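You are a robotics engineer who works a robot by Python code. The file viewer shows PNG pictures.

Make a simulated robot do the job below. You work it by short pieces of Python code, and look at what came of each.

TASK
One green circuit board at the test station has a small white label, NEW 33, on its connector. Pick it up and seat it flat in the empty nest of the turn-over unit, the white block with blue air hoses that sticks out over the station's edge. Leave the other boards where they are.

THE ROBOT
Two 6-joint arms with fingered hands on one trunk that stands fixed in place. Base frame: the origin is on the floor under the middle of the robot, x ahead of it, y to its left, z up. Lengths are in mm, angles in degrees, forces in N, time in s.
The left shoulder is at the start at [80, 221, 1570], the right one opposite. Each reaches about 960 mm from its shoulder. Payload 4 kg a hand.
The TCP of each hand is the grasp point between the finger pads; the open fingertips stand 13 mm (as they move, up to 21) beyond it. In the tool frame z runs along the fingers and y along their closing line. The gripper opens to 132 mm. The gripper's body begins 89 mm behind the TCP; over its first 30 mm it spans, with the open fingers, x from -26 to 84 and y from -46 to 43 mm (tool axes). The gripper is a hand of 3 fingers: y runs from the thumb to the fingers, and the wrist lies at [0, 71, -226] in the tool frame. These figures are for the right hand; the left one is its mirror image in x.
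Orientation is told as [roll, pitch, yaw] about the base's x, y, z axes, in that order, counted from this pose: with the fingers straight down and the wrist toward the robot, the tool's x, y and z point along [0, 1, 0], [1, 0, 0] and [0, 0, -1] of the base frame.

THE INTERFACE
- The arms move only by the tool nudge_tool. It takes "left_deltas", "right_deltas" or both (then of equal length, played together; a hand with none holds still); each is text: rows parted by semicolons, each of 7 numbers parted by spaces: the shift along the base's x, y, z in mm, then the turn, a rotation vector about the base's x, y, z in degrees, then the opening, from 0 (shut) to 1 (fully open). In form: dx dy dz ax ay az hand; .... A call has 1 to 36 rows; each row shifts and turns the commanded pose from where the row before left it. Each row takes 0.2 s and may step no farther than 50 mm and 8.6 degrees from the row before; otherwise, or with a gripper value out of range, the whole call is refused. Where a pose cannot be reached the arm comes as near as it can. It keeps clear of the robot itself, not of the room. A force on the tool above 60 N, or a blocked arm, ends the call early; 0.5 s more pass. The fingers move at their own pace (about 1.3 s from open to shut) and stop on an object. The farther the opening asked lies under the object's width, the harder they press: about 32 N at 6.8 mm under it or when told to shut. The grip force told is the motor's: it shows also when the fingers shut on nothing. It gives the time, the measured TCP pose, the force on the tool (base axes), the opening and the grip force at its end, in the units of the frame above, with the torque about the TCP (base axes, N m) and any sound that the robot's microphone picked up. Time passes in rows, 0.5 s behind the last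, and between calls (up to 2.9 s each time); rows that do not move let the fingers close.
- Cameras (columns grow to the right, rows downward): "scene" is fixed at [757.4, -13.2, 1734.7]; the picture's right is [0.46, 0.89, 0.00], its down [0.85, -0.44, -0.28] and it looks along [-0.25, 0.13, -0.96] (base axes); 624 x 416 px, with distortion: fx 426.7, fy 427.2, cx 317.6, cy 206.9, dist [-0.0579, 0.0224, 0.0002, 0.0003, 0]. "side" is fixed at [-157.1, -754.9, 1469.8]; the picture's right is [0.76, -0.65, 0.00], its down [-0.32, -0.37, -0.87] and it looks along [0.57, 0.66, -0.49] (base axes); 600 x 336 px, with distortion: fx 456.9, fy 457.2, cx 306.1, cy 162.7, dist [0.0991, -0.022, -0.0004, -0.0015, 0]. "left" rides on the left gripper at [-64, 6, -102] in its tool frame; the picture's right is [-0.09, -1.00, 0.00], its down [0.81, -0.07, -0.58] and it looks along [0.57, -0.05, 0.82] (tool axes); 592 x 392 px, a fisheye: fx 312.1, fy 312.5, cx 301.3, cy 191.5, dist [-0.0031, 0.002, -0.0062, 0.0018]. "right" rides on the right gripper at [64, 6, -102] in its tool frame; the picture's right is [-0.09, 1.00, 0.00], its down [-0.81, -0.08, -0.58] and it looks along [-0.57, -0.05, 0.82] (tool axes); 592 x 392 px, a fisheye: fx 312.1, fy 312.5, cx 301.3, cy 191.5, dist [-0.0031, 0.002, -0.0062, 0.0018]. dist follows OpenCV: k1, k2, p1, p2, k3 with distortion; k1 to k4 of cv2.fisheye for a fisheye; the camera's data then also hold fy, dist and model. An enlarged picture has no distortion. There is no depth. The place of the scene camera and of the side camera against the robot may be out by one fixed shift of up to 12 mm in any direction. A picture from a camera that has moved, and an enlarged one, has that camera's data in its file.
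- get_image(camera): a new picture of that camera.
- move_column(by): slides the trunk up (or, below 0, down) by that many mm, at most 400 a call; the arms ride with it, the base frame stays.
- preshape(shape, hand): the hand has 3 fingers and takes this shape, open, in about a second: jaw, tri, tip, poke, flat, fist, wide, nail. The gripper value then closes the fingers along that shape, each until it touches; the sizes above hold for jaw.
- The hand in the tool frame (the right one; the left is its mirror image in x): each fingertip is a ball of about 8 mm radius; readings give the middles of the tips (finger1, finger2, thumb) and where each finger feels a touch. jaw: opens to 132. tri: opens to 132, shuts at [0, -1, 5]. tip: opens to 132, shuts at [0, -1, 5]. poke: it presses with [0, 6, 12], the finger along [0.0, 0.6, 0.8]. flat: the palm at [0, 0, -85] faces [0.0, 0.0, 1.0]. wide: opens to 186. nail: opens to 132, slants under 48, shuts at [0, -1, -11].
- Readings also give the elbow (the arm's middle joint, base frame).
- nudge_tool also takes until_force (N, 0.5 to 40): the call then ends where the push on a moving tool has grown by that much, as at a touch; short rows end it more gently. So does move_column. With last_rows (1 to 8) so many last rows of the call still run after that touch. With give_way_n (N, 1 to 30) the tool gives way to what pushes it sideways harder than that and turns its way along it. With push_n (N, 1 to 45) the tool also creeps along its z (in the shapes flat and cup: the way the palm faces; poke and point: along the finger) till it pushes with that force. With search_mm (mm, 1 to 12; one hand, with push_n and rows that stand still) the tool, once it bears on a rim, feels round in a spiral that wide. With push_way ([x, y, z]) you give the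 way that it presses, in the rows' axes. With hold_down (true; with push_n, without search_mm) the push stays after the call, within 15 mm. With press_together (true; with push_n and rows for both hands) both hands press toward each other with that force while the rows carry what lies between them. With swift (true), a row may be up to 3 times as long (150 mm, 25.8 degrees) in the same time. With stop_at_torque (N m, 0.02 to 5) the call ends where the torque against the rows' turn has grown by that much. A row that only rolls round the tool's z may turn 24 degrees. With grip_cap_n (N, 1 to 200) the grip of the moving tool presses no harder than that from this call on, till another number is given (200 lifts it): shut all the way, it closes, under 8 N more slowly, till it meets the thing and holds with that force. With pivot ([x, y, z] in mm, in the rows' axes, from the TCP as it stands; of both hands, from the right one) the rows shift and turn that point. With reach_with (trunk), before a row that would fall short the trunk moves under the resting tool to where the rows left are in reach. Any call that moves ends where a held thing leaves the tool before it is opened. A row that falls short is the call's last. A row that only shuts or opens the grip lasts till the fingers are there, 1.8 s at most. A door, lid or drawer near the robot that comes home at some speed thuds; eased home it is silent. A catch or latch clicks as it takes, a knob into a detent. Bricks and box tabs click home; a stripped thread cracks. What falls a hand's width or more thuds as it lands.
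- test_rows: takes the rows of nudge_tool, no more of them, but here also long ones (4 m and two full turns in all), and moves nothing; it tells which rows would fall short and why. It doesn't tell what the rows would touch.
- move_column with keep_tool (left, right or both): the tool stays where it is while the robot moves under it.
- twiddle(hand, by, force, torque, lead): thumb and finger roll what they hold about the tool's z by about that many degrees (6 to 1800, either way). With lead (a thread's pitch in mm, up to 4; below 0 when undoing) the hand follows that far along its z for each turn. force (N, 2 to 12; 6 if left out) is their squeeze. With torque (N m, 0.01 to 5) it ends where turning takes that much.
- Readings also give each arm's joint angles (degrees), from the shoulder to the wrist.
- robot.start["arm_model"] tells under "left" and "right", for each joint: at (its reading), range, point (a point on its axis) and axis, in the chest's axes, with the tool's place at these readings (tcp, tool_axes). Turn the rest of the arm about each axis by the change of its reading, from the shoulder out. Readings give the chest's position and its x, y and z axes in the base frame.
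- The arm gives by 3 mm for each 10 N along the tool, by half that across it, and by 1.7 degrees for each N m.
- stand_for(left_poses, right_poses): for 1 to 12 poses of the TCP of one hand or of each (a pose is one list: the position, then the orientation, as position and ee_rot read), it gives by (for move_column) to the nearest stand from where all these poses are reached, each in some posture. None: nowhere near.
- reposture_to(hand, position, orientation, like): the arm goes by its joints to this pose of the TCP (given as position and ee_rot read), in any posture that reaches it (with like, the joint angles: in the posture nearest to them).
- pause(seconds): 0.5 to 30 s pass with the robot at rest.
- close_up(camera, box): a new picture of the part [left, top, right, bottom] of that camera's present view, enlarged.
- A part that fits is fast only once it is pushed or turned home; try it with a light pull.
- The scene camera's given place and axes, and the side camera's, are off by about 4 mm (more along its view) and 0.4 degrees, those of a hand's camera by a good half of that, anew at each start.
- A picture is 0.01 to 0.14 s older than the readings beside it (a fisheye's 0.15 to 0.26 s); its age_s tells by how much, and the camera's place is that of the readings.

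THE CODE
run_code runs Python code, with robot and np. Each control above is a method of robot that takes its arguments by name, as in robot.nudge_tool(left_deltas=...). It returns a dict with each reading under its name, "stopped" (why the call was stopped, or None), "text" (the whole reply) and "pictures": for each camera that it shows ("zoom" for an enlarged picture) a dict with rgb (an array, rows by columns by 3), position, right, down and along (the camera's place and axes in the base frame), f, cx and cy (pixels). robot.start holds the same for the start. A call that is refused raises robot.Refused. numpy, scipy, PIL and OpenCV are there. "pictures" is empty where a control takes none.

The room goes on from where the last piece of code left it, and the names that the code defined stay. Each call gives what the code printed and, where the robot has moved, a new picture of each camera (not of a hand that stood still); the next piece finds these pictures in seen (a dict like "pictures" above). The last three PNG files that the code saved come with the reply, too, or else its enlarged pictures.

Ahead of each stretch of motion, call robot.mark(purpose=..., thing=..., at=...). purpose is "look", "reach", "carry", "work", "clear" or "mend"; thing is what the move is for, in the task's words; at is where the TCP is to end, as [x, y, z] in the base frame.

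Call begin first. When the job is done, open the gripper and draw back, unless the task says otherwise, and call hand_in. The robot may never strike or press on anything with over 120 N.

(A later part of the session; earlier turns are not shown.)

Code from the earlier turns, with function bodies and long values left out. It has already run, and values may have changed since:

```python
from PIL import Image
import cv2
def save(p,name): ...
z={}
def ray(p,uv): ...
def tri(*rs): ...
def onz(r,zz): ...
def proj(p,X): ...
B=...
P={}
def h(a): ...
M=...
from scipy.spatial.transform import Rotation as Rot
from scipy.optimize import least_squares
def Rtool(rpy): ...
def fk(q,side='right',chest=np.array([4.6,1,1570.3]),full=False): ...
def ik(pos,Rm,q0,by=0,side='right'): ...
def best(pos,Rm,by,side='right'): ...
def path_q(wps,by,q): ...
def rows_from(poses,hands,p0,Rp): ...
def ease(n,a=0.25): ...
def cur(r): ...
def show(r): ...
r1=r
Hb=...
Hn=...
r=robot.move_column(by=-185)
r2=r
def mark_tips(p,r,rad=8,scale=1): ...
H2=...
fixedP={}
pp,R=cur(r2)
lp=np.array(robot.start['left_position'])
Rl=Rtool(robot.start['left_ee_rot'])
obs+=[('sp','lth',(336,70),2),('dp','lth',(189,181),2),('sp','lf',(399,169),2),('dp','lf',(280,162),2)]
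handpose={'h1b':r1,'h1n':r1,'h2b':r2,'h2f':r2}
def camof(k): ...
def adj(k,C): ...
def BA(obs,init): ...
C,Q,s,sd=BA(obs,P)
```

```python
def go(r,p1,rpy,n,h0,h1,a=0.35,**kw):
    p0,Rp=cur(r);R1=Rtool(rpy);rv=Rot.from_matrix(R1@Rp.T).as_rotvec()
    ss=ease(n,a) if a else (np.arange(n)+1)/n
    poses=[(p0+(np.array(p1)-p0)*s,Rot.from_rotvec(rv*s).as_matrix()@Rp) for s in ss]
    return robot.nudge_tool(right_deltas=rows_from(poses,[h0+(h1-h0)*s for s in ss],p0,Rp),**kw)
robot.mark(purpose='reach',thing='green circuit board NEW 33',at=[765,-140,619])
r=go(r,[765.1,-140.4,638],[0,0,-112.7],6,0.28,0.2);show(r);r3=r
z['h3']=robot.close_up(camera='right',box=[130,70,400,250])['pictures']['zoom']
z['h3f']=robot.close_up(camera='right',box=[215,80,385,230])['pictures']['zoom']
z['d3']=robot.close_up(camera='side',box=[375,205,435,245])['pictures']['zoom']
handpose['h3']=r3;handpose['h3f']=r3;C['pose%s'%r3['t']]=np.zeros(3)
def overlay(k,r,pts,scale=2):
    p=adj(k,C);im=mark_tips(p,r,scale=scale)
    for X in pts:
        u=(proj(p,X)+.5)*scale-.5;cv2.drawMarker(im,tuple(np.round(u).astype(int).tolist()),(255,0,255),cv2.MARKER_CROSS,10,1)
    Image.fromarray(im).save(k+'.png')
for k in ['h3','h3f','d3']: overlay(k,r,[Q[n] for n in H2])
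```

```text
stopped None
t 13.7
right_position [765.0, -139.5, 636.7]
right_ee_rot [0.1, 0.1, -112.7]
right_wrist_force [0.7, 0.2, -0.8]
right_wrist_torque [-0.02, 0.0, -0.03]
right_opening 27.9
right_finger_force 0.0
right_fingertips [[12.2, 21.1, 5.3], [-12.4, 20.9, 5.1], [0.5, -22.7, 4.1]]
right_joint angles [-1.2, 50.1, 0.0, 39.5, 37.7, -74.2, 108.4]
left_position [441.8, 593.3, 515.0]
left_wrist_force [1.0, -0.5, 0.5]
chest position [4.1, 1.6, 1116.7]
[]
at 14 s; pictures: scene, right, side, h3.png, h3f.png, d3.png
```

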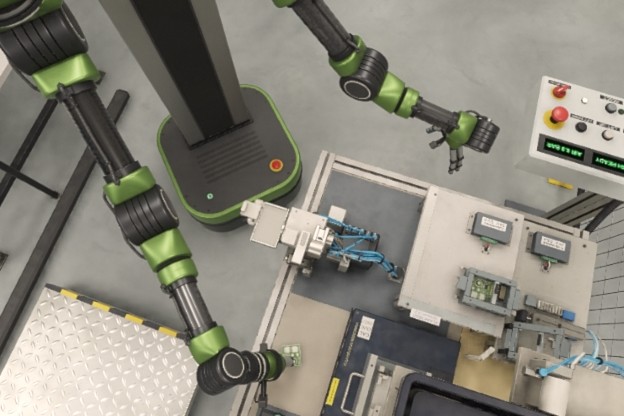

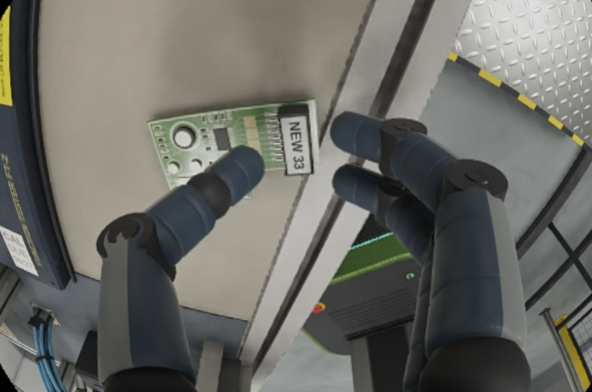

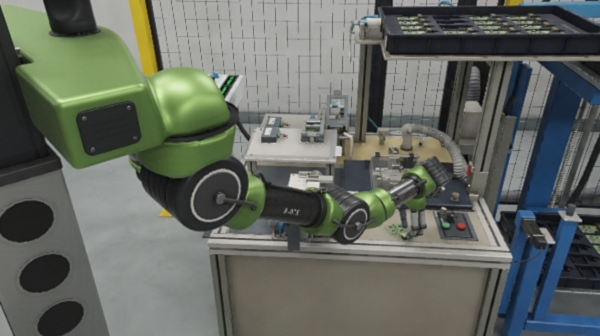

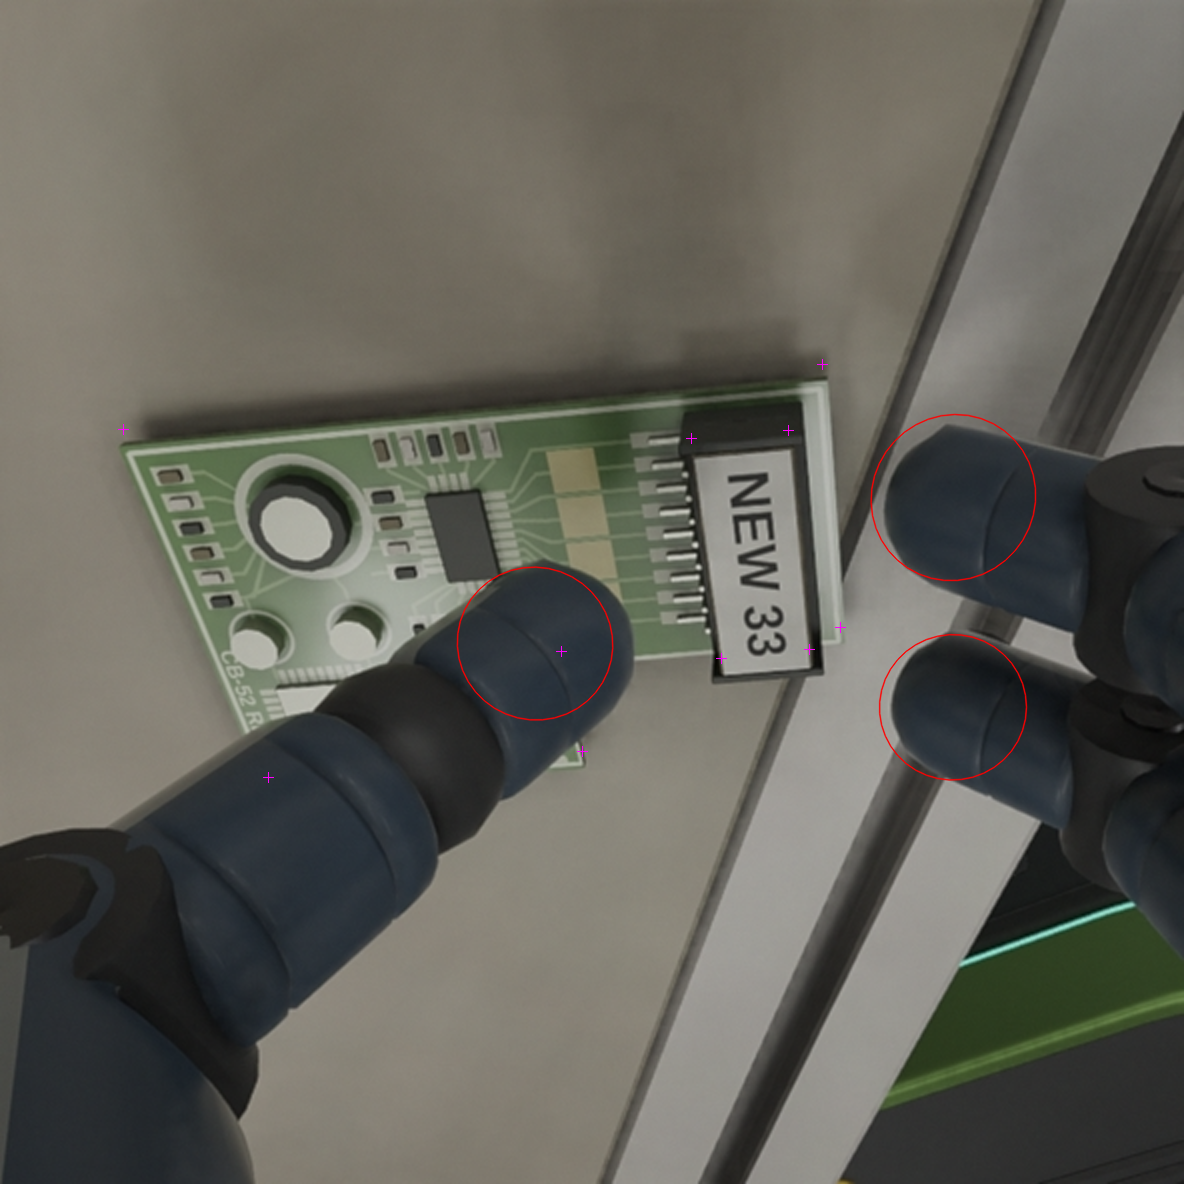

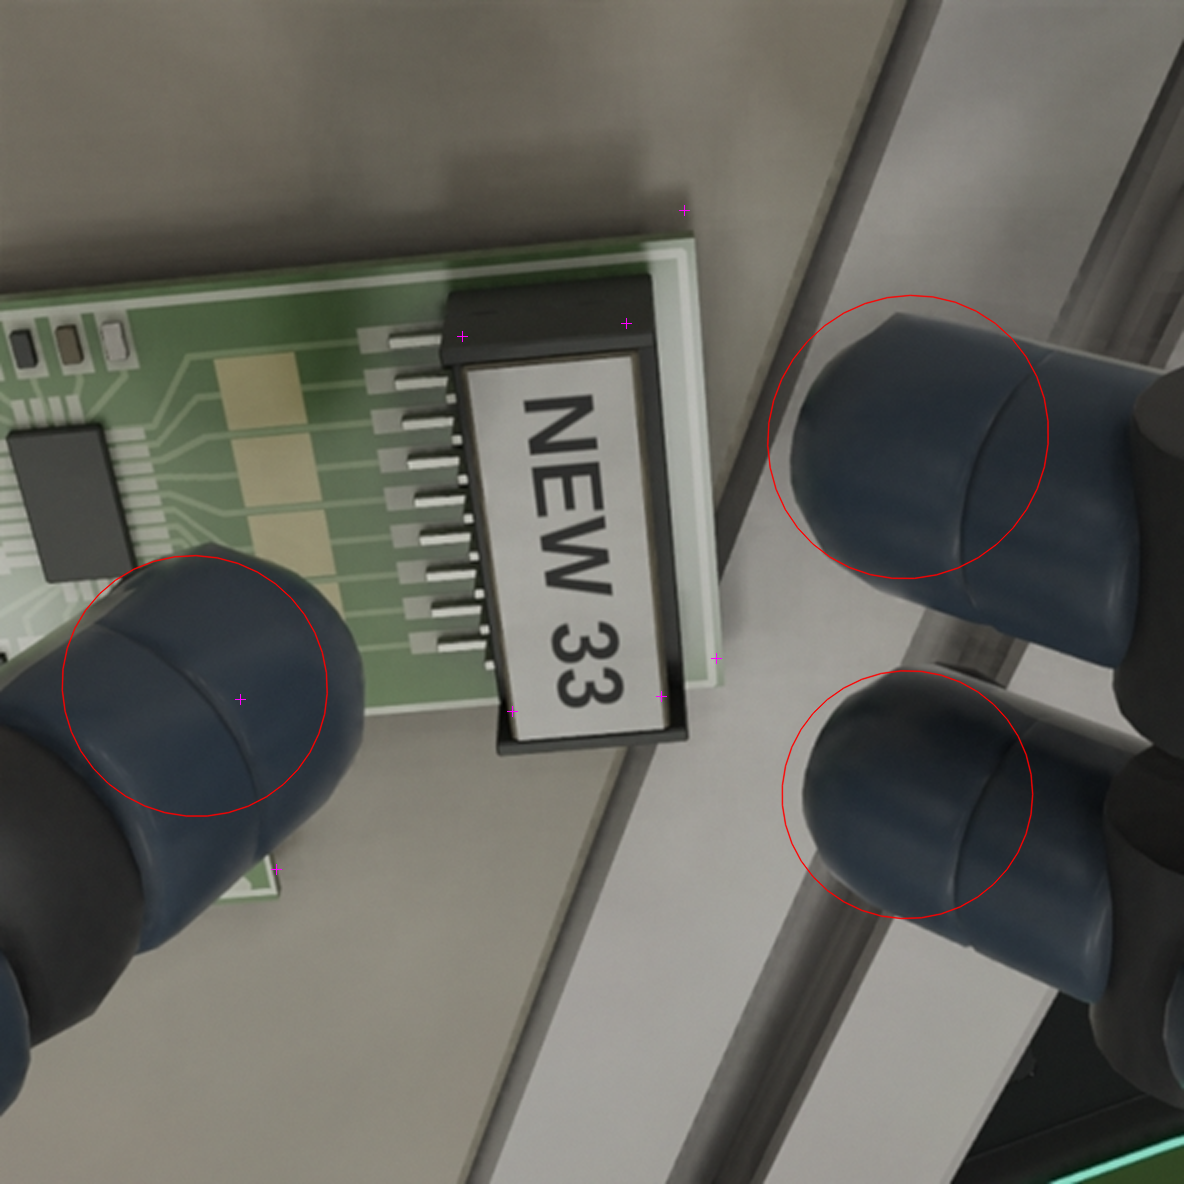

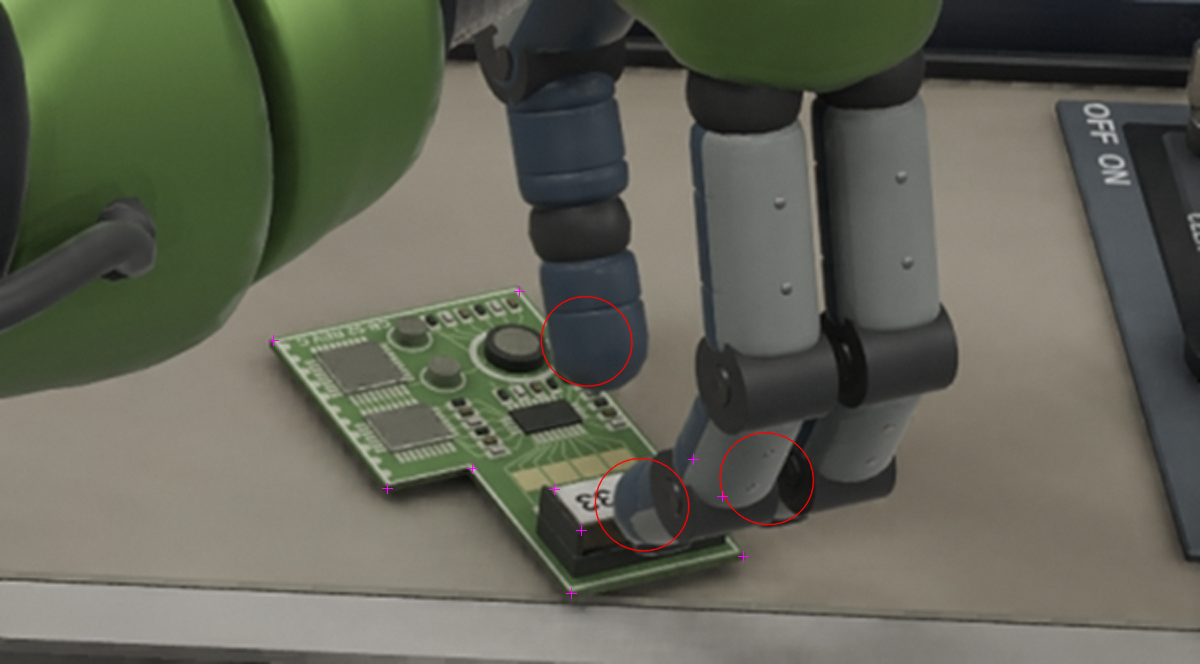

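```python
obs=[o for o in obs if o[0]!='h2f']
for k,uv in {'A':(845,642),'B':(827,380),'C':(121,444),'E':(586,767)}.items(): obs.append(('h3',k,h(uv),.8))
for k,uv in {'l1':(667,727),'l2':(633,356),'l3':(466,371),'l4':(516,741),'A':(724,686),'B':(694,238)}.items(): obs.append(('h3f',k,h(uv),1.))
pp,R=cur(r3)
for nm,t in zip(['f1c','f2c','thc'],[[12,21.1,5],[-12,21.1,5],[0,-22.5,4]]): fixedP[nm]=pp+R@np.array(t)
obs+=[('h3f','f1c',h((931,455)),5),('h3f','f2c',h((928,790)),5),('h3f','thc',h((232,680)),5)]
obs+=[('d3','thc',h((598,345)),3),('d3','f2c',h((658,505)),4)]
# tips ride with the hand: their picture must not depend on the pose error of that stand
def adj(k,C,ride=False):
    p=z[k];c=camof(k);q={a:b for a,b in p.items()}
    Ax=np.array([p['right'],p['down'],p['along']]).T
    t,w=C[c][:3],C[c][3:]
    q['position']=p['position']+Ax@t+(C['common'] if c!='hand' else (0 if ride else C['pose%s'%handpose[k]['t']]))
    q['right'],q['down'],q['along']=(Ax@Rot.from_rotvec(np.radians(w)).as_matrix()).T
    return q
def BA(obs,init,ps=0.9):
    names=sorted({o[1] for o in obs}-set(fixedP));ts=sorted({v['t'] for v in handpose.values()})
    def unpack(x):
        C={'hand':x[0:6],'scene':x[6:12],'side':x[12:18],'common':x[18:21]};i=21
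        for t in ts: C['pose%s'%t]=x[i:i+3];i+=3
        Q=dict(fixedP);Q.update({n:x[i+3*j:i+3*j+3] for j,n in enumerate(names)});return C,Q
    def f(x):
        C,Q=unpack(x);cams={(k,rd):adj(k,C,rd) for k,rd in {(o[0],o[1] in fixedP) for o in obs}}
        res=[(proj(cams[k,n in fixedP],Q[n])-np.array(uv))/s for k,n,uv,s in obs]
        res+=[C['hand']/[1.7,1.7,2.2,.2,.2,.2],C['scene']/[3,3,5,.3,.3,.3],C['side']/[3,3,5,.3,.3,.3],C['common']/6]+[C['pose%s'%t]/ps for t in ts]
        return np.concatenate(res)
    x0=np.r_[np.zeros(21+3*len(ts)),np.concatenate([init[n] for n in names])]
    s=least_squares(f,x0,loss='soft_l1',f_scale=2);C,Q=unpack(s.x)
    cov=np.linalg.inv(s.jac.T@s.jac);sd=unpack(np.sqrt(np.diag(cov)))[1]
    return C,Q,s,sd
C,Q,s,sd=BA(obs,Q)
print(C,s.cost)
for n in Q:
    if n not in fixedP: print(n,Q[n],sd[n])
for i,o in enumerate(obs):
    if np.abs(s.fun[2*i:2*i+2]).max()>1.8: print(o,s.fun[2*i:2*i+2])
for a,b in ['AB','BC','CD','DE','EF','FA']: print(a,b,np.linalg.norm(Q[a]-Q[b]), np.degrees(np.arctan2(*(Q[b]-Q[a])[[1,0]])))
L=np.mean([Q['l%d'%i] for i in (1,2,3,4)],0)
print('label',L,'in tool',R.T@(L-pp-C['pose%s'%r3['t']]))
for k in handpose:
    pp_,R_=cur(handpose[k]);print(k,R_.T@(z[k]['position']-pp_),R_.T@z[k]['along']*100,R_.T@z[k]['right']*100)
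```

```text
{'hand': array([-1.17,  2.3 ,  1.28, -0.35,  0.27, -0.07]), 'scene': array([ 0.53,  1.85, -2.45,  0.17,  0.43, -0.46]), 'side': array([-2.7 ,  1.77, -4.1 , -0.27,  0.07,  0.03]), 'common': array([-5.34, -1.37, -2.02]), 'pose9.2': array([-0.65, -0.61,  0.15]), 'pose11.9': array([-0.66,  0.66,  0.55]), 'pose13.7': array([ 0.57, -0.01, -1.5 ])} 32.16717950365701
A [ 745.33 -140.45  604.3 ] [0.68 0.59 0.88]
B [ 777.22 -153.76  603.9 ] [0.7  0.59 0.96]
C [809.33 -76.97 603.57] [0.73 0.65 0.93]
D [761.83 -57.31 604.49] [0.7  0.65 0.94]
E [744.28 -99.39 604.08] [0.68 0.61 0.89]
F [ 759.68 -106.22  604.71] [0.69 0.62 0.99]
endR_far [542.22  -9.04 774.57] [0.83 0.86 1.  ]
endR_near [504.71 -47.31 773.83] [0.85 0.84 1.03]
knob [466.63 -25.95 781.4 ] [0.88 0.9  1.08]
l1 [ 749.93 -137.68  614.73] [0.67 0.58 0.87]
l2 [ 775.93 -148.41  615.4 ] [0.68 0.58 0.92]
l3 [ 780.23 -138.78  615.93] [0.68 0.58 0.92]
l4 [ 754.4  -127.88  615.59] [0.67 0.59 0.87]
rimFL [478.59  59.07 776.67] [0.85 0.96 1.11]
rimFR [546.54  -7.98 775.6 ] [0.81 0.84 1.04]
rimNL [435.71  16.83 772.79] [0.89 0.97 1.15]
rimNR [503.86 -50.86 772.71] [0.85 0.84 1.03]
screw [460.6  -33.09 778.09] [0.89 0.9  1.09]
A B 34.56364974346923 -22.66401180272441
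B C 83.23779200871958 67.30427698202949
C D 51.418477226313684 157.5173972253668
D E 45.5955195499107 -112.63890756906058
E F 16.854670848589663 -23.900646738782477
F A 37.11942147346313 -112.75142250957495
label [ 765.12 -138.19  615.41] in tool [-0.95 -1.02 19.79]
h1b [  65.84    6.31 -103.42] [-57.24  -5.19  81.83] [-9.14 99.58 -0.08]
h1n [  65.84    6.31 -103.42] [-57.24  -5.19  81.83] [-9.14 99.58 -0.08]
h2b [  64.91    5.69 -100.81] [-57.33  -5.2   81.76] [-9.3  99.57 -0.19]
h2f [  64.91    5.69 -100.81] [-57.33  -5.2   81.76] [-9.3  99.57 -0.19]
h3 [  64.06    7.68 -102.4 ] [-57.18  -5.44  81.87] [-9.6  99.54 -0.09]
h3f [  64.06    7.68 -102.4 ] [-57.18  -5.44  81.87] [-9.6  99.54 -0.09]
at 14 s; pictures: none, as the robot has not moved
```

```python
d=np.array([-0.8,0.65,-16.8]);ss=np.diff(np.r_[0,ease(5,0.3)])
r=robot.nudge_tool(right_deltas='; '.join('%.3f %.3f %.3f 0 0 0 0.2'%tuple(d*s) for s in ss),until_force=4);show(r);r4=r
print(r['text'])
z['h4']=robot.close_up(camera='right',box=[215,90,385,240])['pictures']['zoom']
z['d4']=robot.close_up(camera='side',box=[380,210,430,245])['pictures']['zoom']
for k in ['h4','d4']: Image.fromarray(cv2.resize(z[k]['rgb'],None,fx=2,fy=2,interpolation=cv2.INTER_CUBIC)).save(k+'.png')
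```

```text
stopped None
t 15.1
right_position [764.2, -139.5, 620.8]
right_ee_rot [0.1, 0.1, -113.0]
right_wrist_force [-0.7, 0.9, -0.4]
right_wrist_torque [-0.01, 0.01, -0.01]
right_opening 27.9
right_finger_force 0.1
right_fingertips [[12.2, 21.1, 5.3], [-12.4, 20.9, 5.1], [0.5, -22.7, 4.1]]
right_joint angles [-1.4, 50.7, 0.0, 35.5, 38.3, -71.4, 106.3]
left_position [441.8, 593.3, 514.9]
left_wrist_force [0.6, -0.1, -0.1]
chest position [4.1, 1.6, 1116.7]
[]
t: 15.1
left_position: [441.8, 593.3, 514.9]
left_ee_rot: [-0.1, 0.1, 0.1]
left_wrist_force: [0.6, -0.1, -0.1]
left_wrist_torque: [-0.03, 0.02, -0.01]
left_opening: 131.9
left_finger_force: 0.2
left_shape: jaw
left_fingertips: [[-12.0, 74.2, 5.2], [12.2, 74.4, 4.5], [-0.9, -74.8, 4.3]]
left_joint angles: [40.8, 32.6, 0.0, 50.8, -27.1, -113.2, -45.0]
left_elbow: [257.7, 372.9, 821.6]
right_position: [764.2, -139.5, 620.8]
right_ee_rot: [0.1, 0.1, -113.0]
right_wrist_force: [-0.7, 0.9, -0.4]
right_wrist_torque: [-0.01, 0.01, -0.01]
right_opening: 27.9
right_finger_force: 0.1
right_shape: jaw
right_fingertips: [[12.2, 21.1, 5.3], [-12.4, 20.9, 5.1], [0.5, -22.7, 4.1]]
right_joint angles: [-1.4, 50.7, 0.0, 35.5, 38.3, -71.4, 106.3]
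right_elbow: [395.6, -211.8, 908.7]
right joints allow a turn about the tool's z of: [50.0, -10.0]
trunk travel left (down, up): [-368.0, 472.0]
chest position: [4.1, 1.6, 1116.7]
chest axes: [[1.0, 0.0, -0.0034], [0.0, 1.0, -0.0011], [0.0034, 0.0011, 1.0]]
at 15 s; pictures: scene, right, side, h4.png, d4.png
```

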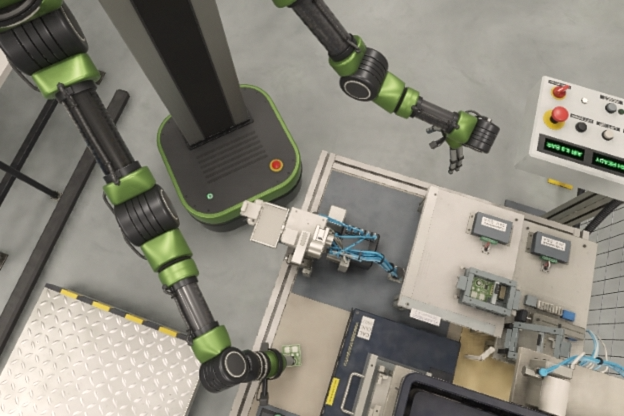

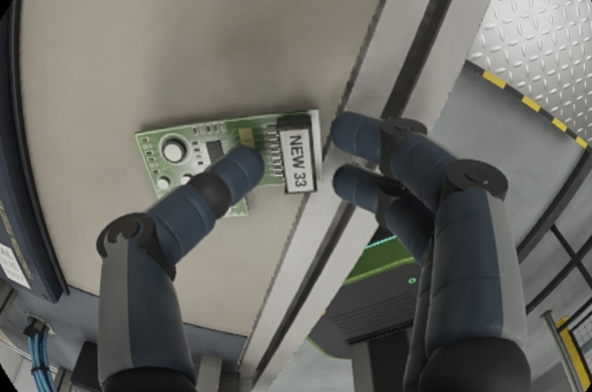

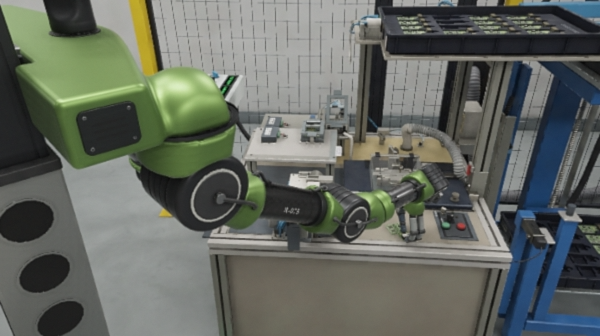

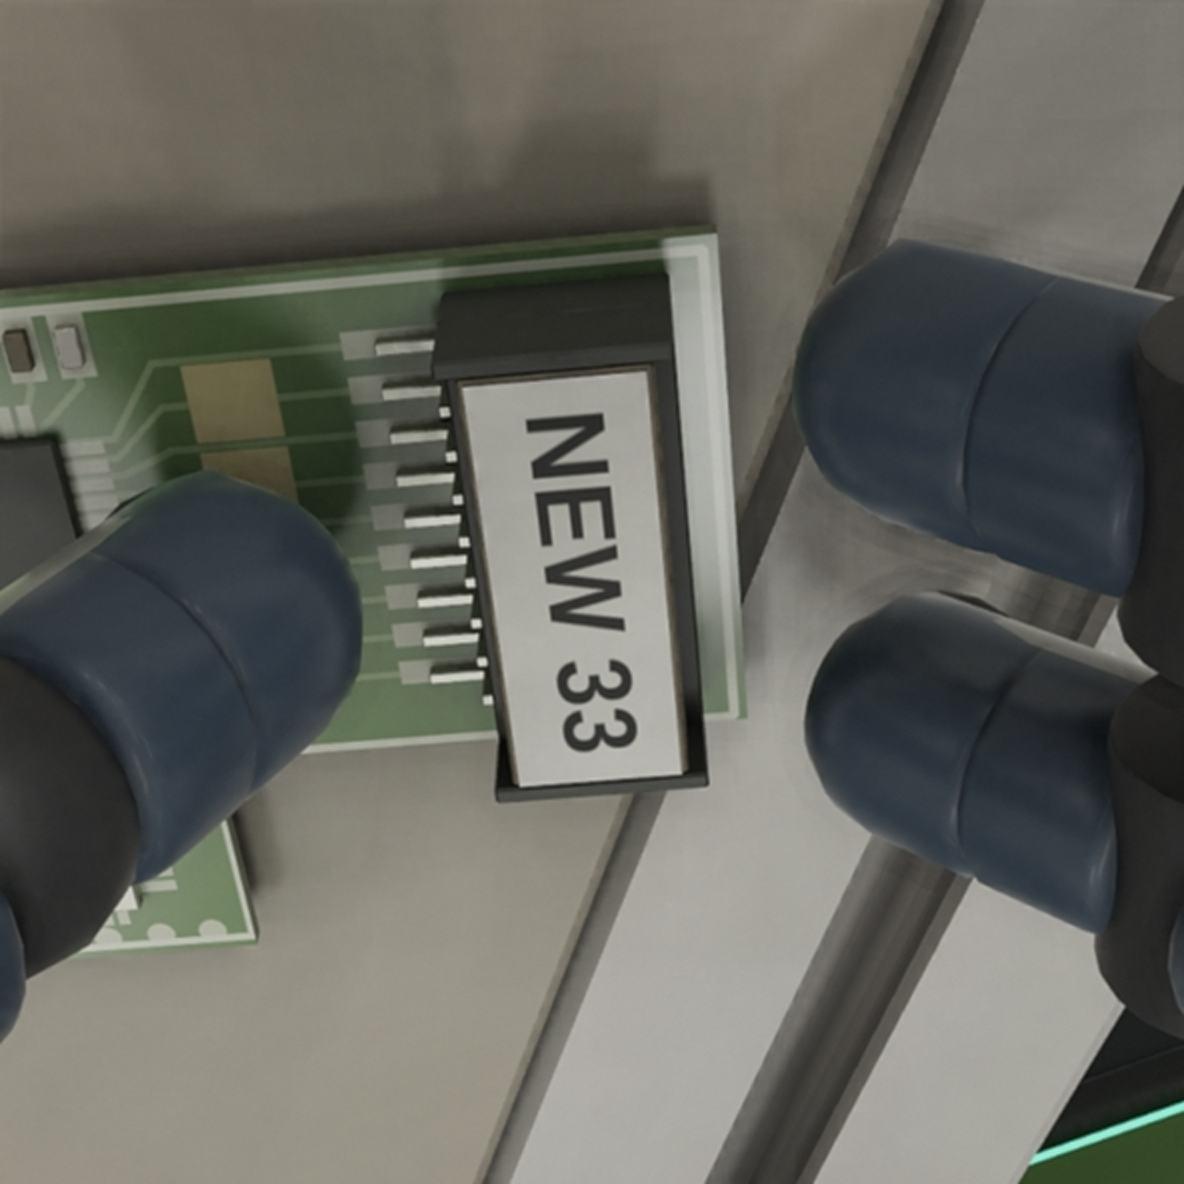

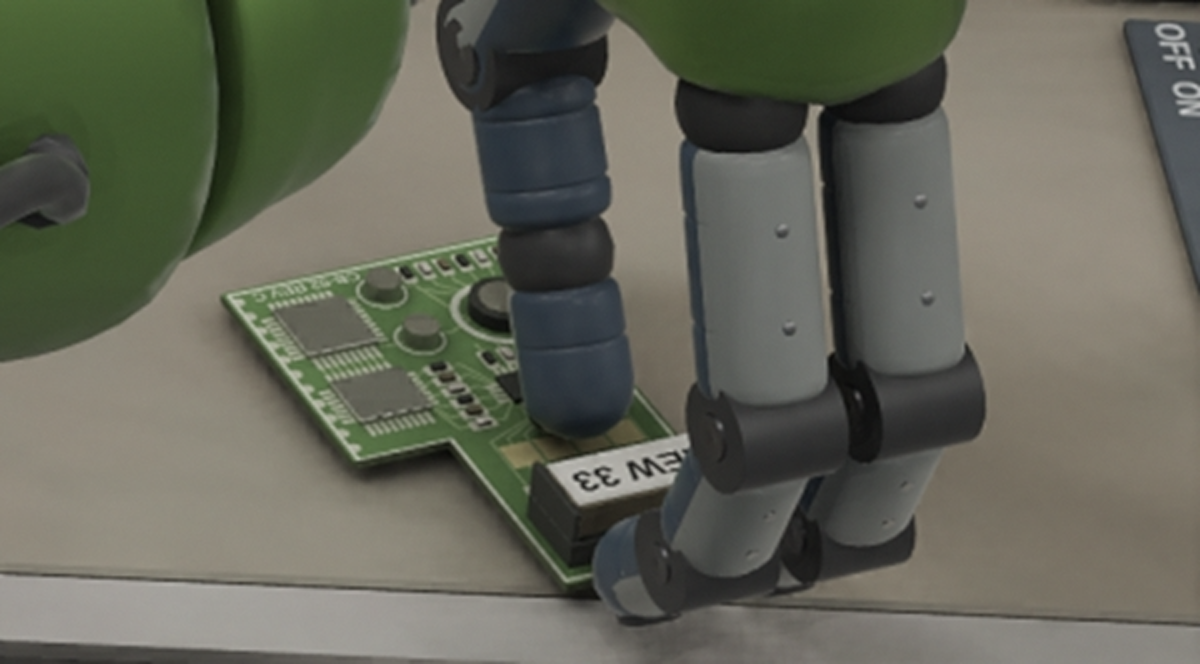

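```python
# board model in its own frame (origin label centre, axes like the tool at the grasp)
Rb=Rtool([0,0,-112.7])
BM={n:Rb.T@(Q[n]-L) for n in H2}
for n in 'ABCDEF': BM[n][2]=np.mean([BM[m][2] for m in 'ABCDEF'])
for n in ['l1','l2','l3','l4']: BM[n][2]=0
print(BM)
pp3,R3=cur(r3);c3=adj('h3f',C,True)
CT={'position':R3.T@(c3['position']-pp3),**{a:R3.T@c3[a] for a in ['right','down','along']}}
print(CT)
def tcam(k): return {**z[k],**CT}
def pnp(ob,x0=np.zeros(6),prior=None):
    def f(x):
        Rm=Rot.from_rotvec(np.radians(x[3:])).as_matrix()
        e=[proj(tcam(k),x[:3]+Rm@BM[n])-np.array(uv) for k,n,uv in ob]
        if prior: e.append(x[3:5]/prior)
        return np.concatenate(e)
    s=least_squares(f,x0);return s.x,np.abs(s.fun).max()
print(pnp([('h4',n,h(uv)) for n,uv in {'A':(747,717),'B':(717,234),'E':(258,942),'l1':(683,774),'l2':(648,373),'l3':(461,387),'l4':(520,786)}.items()],prior=0.2))
print(pnp([(o[0],o[1],o[2]) for o in obs if o[0] in('h3','h3f') and o[1] in BM],prior=0.2))
```

```text
{'A': array([-17.39,   9.72,  11.24]), 'B': array([17.17,  9.7 , 11.26]), 'C': array([ 17.16, -73.54,  11.22]), 'D': array([-34.25, -73.34,  11.11]), 'E': array([-34.2 , -27.75,  11.14]), 'F': array([-17.36, -27.4 ,  11.11]), 'l1': array([-14.21,   5.39,   0.  ]), 'l2': array([13.92,  5.26,  0.  ]), 'l3': array([14.16, -5.28,  0.  ]), 'l4': array([-13.87,  -5.37,   0.  ])}
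{'position': array([  61.56,    6.26, -102.68]), 'right': array([-0.09,  1.  , -0.  ]), 'down': array([-0.81, -0.08, -0.58]), 'along': array([-0.58, -0.05,  0.82])}
(array([-0.13, -0.32,  4.2 , -0.05,  0.11, -0.06]), np.float64(1.6735369432367975))
(array([-1.06, -1.03, 20.  , -0.16,  0.05,  0.04]), np.float64(2.1364302428353312))
at 15 s; pictures: none, as the robot has not moved
```

```python
r=robot.nudge_tool(right_deltas='0 0 -2 0 0 0 0.2; 0 0 0 0 0 0 0.17; 0 0 0 0 0 0 0; 0 0 0 0 0 0 0',grip_cap_n=12);show(r);r5=r
z['h5']=robot.close_up(camera='right',box=[120,80,390,250])['pictures']['zoom']
z['d5']=robot.close_up(camera='side',box=[380,210,430,245])['pictures']['zoom']
def sv2(*ks):
    for k in ks: Image.fromarray(cv2.resize(z[k]['rgb'],None,fx=2,fy=2,interpolation=cv2.INTER_CUBIC)).save(k+'.png')
sv2('h5','d5')
```

```text
stopped None
t 17.1
right_position [764.2, -139.8, 617.2]
right_ee_rot [0.2, 0.1, -112.8]
right_wrist_force [-1.5, -0.9, -0.3]
right_wrist_torque [0.0, 0.0, -0.02]
right_opening 17.2
right_finger_force 11.7
right_fingertips [[11.2, 13.7, 4.2], [-11.7, 14.4, 3.9], [0.1, -13.1, 2.4]]
right_joint angles [-1.4, 51.0, 0.0, 34.6, 38.4, -70.9, 105.9]
left_position [441.9, 593.1, 515.2]
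left_wrist_force [-0.4, -0.3, -0.2]
chest position [4.0, 1.6, 1116.7]
['right_touch: [[11.3, 8.3, 3.8], [-12.2, 7.7, 4.2], [0.2, -7.0, 2.8]]']
at 17 s; pictures: scene, right, side, h5.png, d5.png
```

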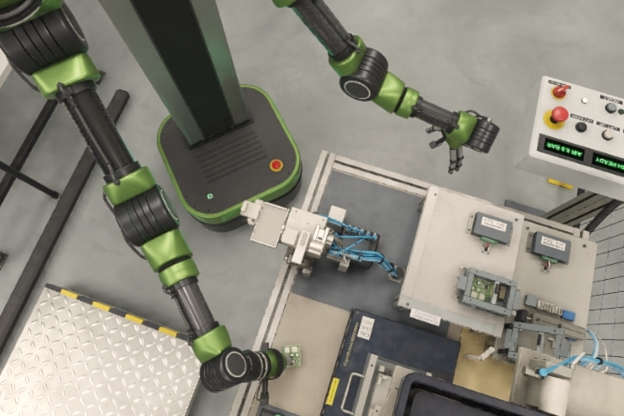

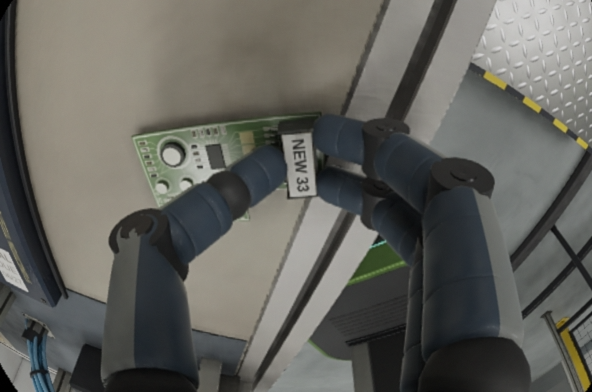

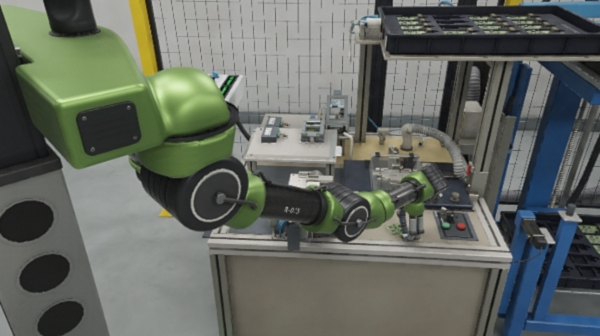

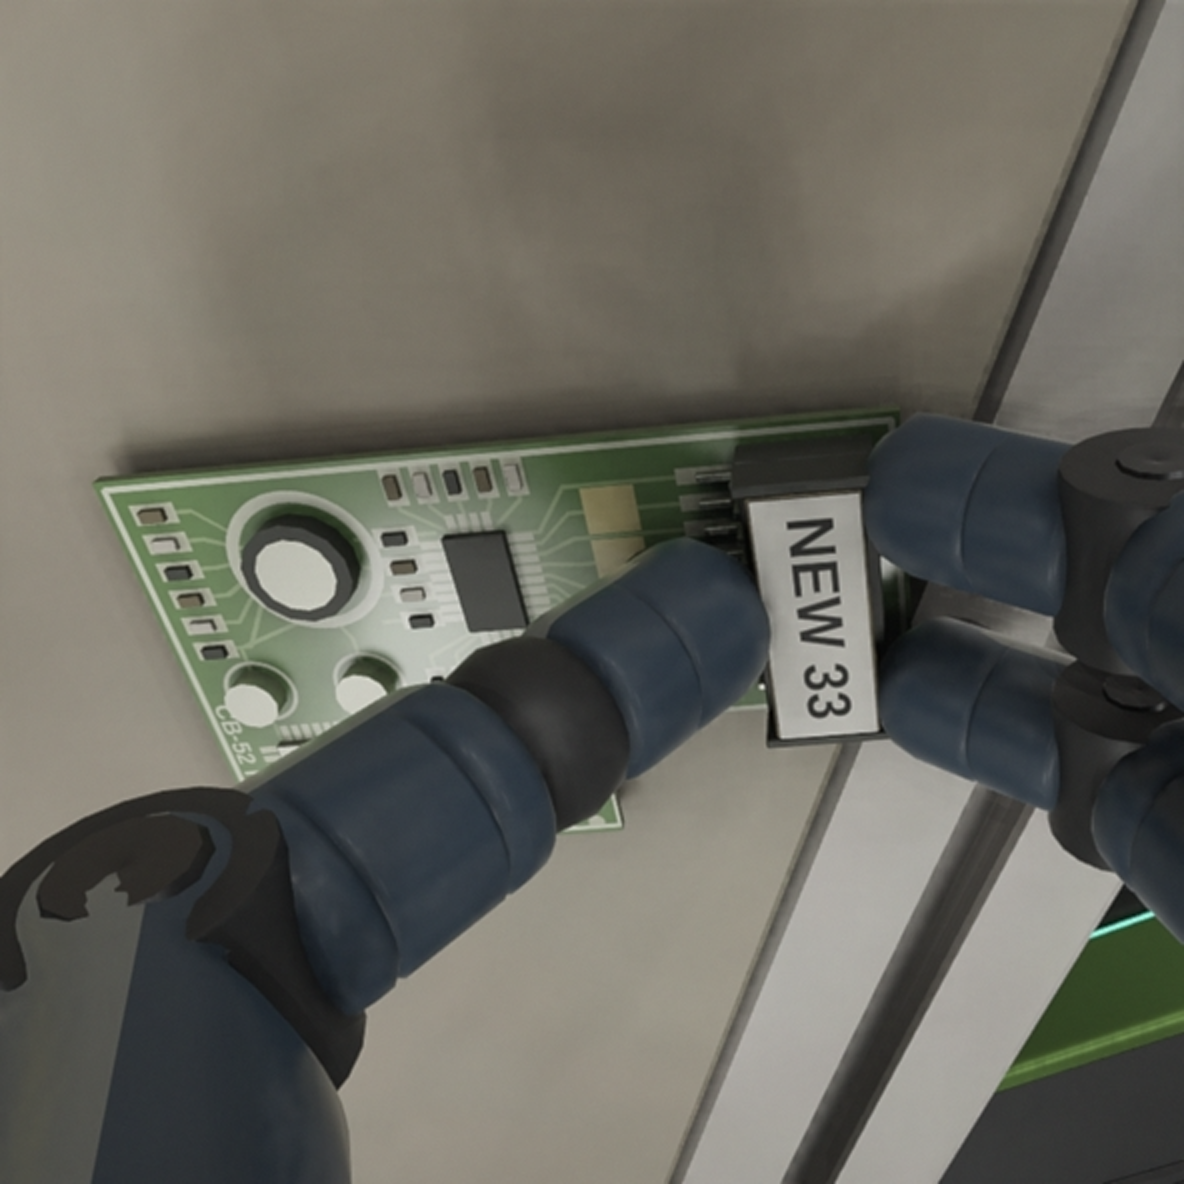

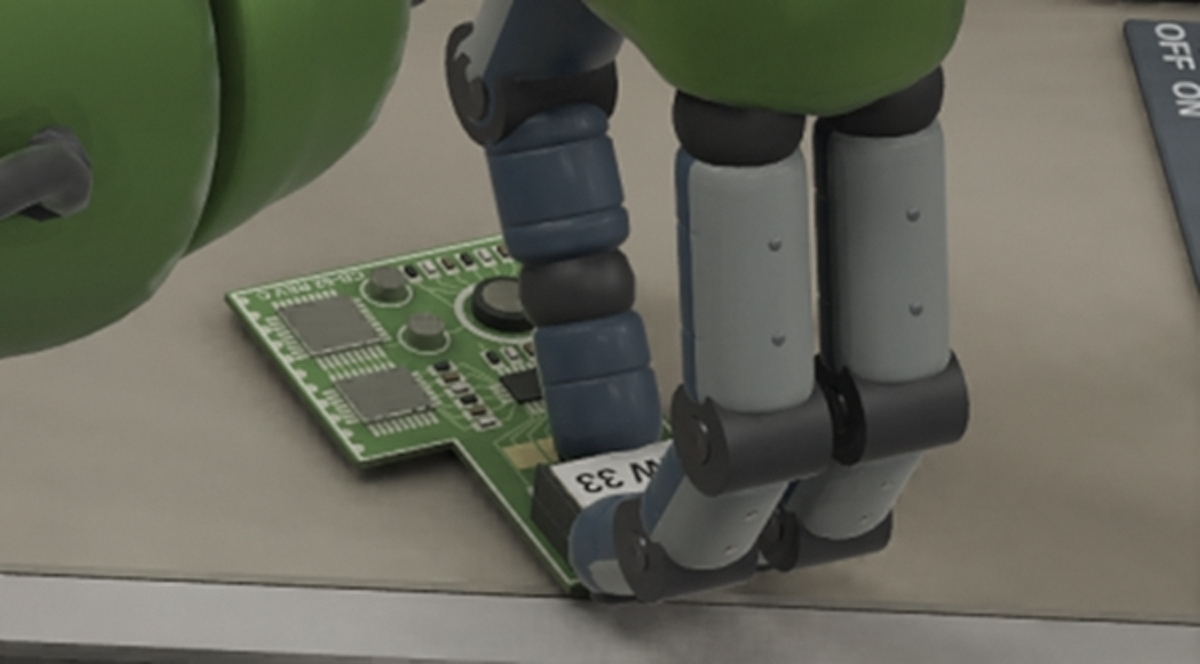

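```python
print(pnp([('h5',n,h(uv)) for n,uv in {'B':(899,411),'C':(95,482),'E':(624,829),'l1':(877,733),'l2':(860,493),'l3':(747,502),'l4':(779,739)}.items()]))
robot.mark(purpose='carry',thing='green circuit board NEW 33',at=[520,-12,783])
r=robot.nudge_tool(right_deltas='0 0 2 0 0 0 0; 0 0 5 0 0 0 0; 0 0 7 0 0 0 0; 0 0 6 0 0 0 0');show(r);r6=r
print([l for l in r['text'].split('\n') if 'touch' in l])
z['h6']=robot.close_up(camera='right',box=[120,80,390,250])['pictures']['zoom']
z['d6']=robot.close_up(camera='side',box=[380,205,430,240])['pictures']['zoom']
sv2('h6','d6')
```

```text
(array([ 0.11,  0.54,  0.28, -0.19, -0.07,  0.15]), np.float64(0.973507341624213))
stopped None
t 18.5
right_position [764.1, -139.3, 637.6]
right_ee_rot [0.2, 0.1, -112.8]
right_wrist_force [0.3, -0.2, -0.2]
right_wrist_torque [-0.01, 0.01, -0.01]
right_opening 17.2
right_finger_force 12.3
right_fingertips [[11.2, 13.7, 4.2], [-11.7, 14.4, 3.9], [0.1, -13.1, 2.4]]
right_joint angles [-1.4, 49.8, 0.0, 40.2, 37.5, -74.4, 108.8]
left_position [442.0, 593.1, 515.2]
left_wrist_force [0.6, -0.2, 0.6]
chest position [4.1, 1.6, 1116.7]
['right_touch: [[11.9, 8.3, 4.5], [-12.4, 8.1, 3.9], [-0.2, -7.4, 3.1]]']
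['right_touch: [[11.9, 8.3, 4.5], [-12.4, 8.1, 3.9], [-0.2, -7.4, 3.1]]']
at 18 s; pictures: scene, right, side, h6.png, d6.png
```

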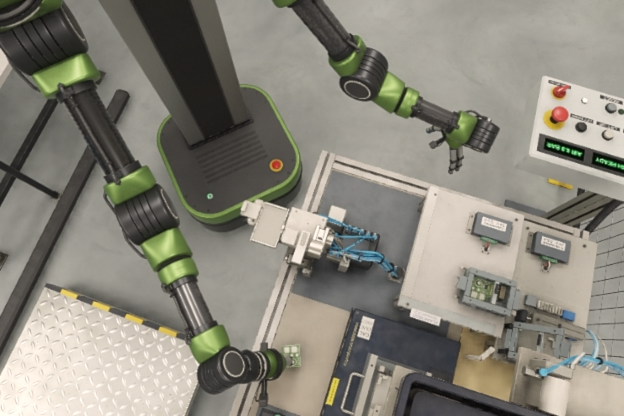

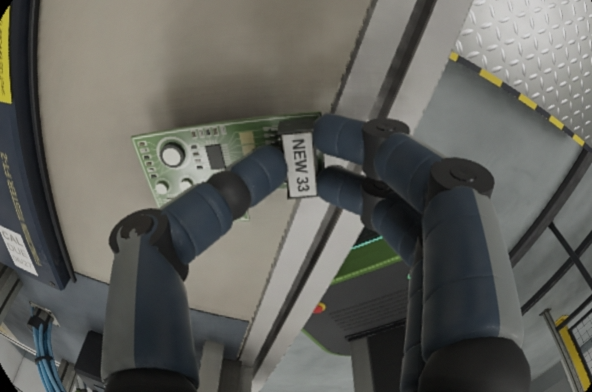

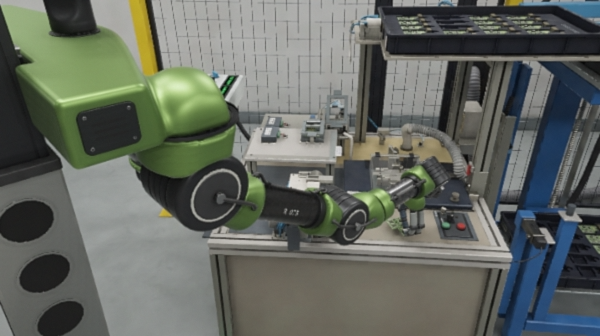

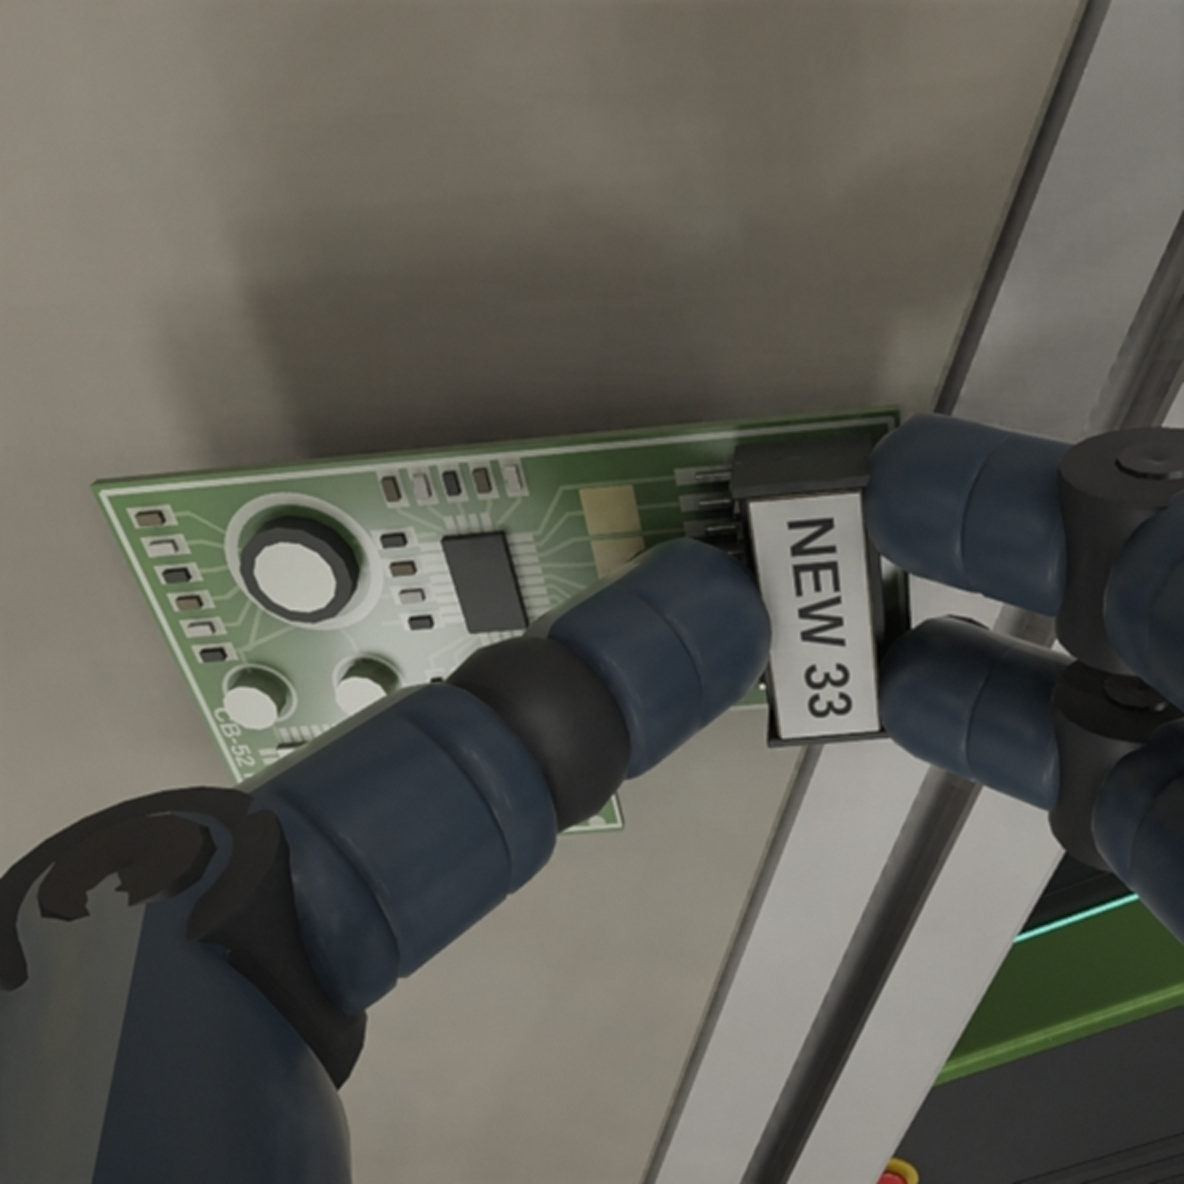

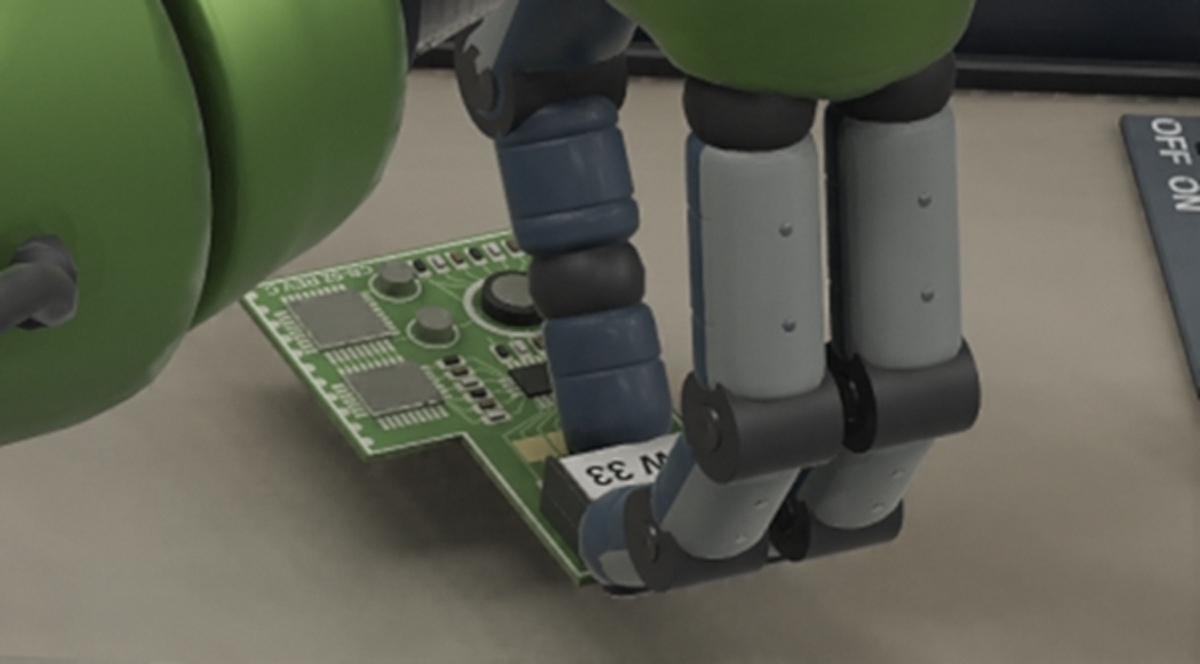

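```python
r=robot.move_column(by=280);show(r);r7=r
z['h7']=robot.close_up(camera='right',box=[120,80,390,250])['pictures']['zoom']
z['h7n']=robot.close_up(camera='right',box=[245,265,345,335])['pictures']['zoom']
sv2('h7','h7n')
p0,Rp=cur(r);ss=ease(16,0.3)
tgt=np.array([519.8,-12.1,820.])
poses=[(np.r_[p0[:2]+(tgt[:2]-p0[:2])*s,p0[2]+(tgt[2]-p0[2])*s**2],Rtool([0,0,-112.8+68*s])) for s in ss]
rows2=rows_from(poses,[0]*len(ss),p0,Rp)
print(robot.test_rows(right_deltas=rows2)['text'])
q=np.array(r['right_joint angles'])
for p,R in poses:
    q,e=ik(p,R,q,by=-174);print(p,q,round(e,1))
```

```text
stopped the held thing left the tool; the commanded pose is now the measured one
t 20.4
right_position [763.8, -138.0, 726.9]
right_ee_rot [0.1, 0.1, -112.8]
right_wrist_force [-0.2, -0.1, 0.6]
right_wrist_torque [0.03, -0.04, -0.05]
right_opening 6.7
right_finger_force 12.4
right_fingertips [[11.7, 5.6, 1.8], [-11.8, 5.9, 2.8], [-0.1, -4.2, -0.1]]
right_joint angles [-1.4, 49.8, 0.0, 39.9, 37.6, -74.3, 108.7]
left_position [442.1, 593.8, 603.6]
left_wrist_force [-0.6, -0.4, 1.4]
chest position [2.2, 1.6, 1205.4]
[]
right hand would fall short: row 11, 12, 13, 14, 15 (row 11: joint 5 at its end (1 is at the shoulder); short by 28.0 mm and 6.0 degrees; the last pose is in reach with the trunk moved by 200.0 mm; with reach_with the robot looks for a place from which the rows are in reach)
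right fingertips at the last pose, as now bent (base frame): [[532.0, -7.0, 818.0], [515.0, -24.0, 817.0], [517.0, -10.0, 820.0]]
[ 761.53 -136.83  726.91] [ -2.5   48.05   0.    12.12  51.16 -44.04  81.17] 54.3
[ 754.73 -133.32  727.03] [ -2.7   47.98   0.    12.12  50.75 -45.43  80.31] 51.1
[ 743.39 -127.47  727.55] [ -3.06  47.87   0.    12.12  50.03 -47.79  78.91] 45.8
[ 727.52 -119.28  728.96] [ -3.6   47.78   0.    12.12  48.98 -51.17  77.01] 38.4
[ 707.11 -108.75  731.93] [ -4.37  47.74   0.    12.12  47.57 -55.63  74.67] 28.7
[685.34 -97.52 736.53] [ -5.29  47.8    0.    12.12  46.03 -60.51  72.27] 18.4
[663.57 -86.28 742.61] [ -6.34  47.96   0.    12.12  44.49 -65.49  69.97] 7.9
[641.8  -75.05 750.17] [ -7.56  52.97   0.     2.    44.49 -66.28  63.63] 0.7
[620.03 -63.82 759.22] [ -8.9   53.33   0.     2.    42.57 -71.28  61.75] 11.5
[598.26 -52.58 769.75] [-10.41  53.77   0.     2.    40.75 -76.31  59.92] 22.4
[576.49 -41.35 781.76] [-12.11  54.29   0.     2.    39.02 -81.36  58.13] 33.5
[556.08 -30.82 794.37] [-13.88  54.86   0.     2.    37.5  -86.08  56.52] 44.0
[540.21 -22.63 805.08] [-15.38  55.35   0.     2.    36.39 -89.74  55.31] 52.2
[528.87 -16.78 813.21] [-16.51  55.73   0.     2.    35.63 -92.35  54.47] 58.2
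[522.07 -13.27 818.28] [-17.22  55.97   0.     2.    35.19 -93.9   53.98] 61.7
[519.8 -12.1 820. ] [-17.46  56.05   0.     2.    35.05 -94.42  53.82] 62.9
at 21 s; pictures: scene, right, left, side, h7.png, h7n.png
```

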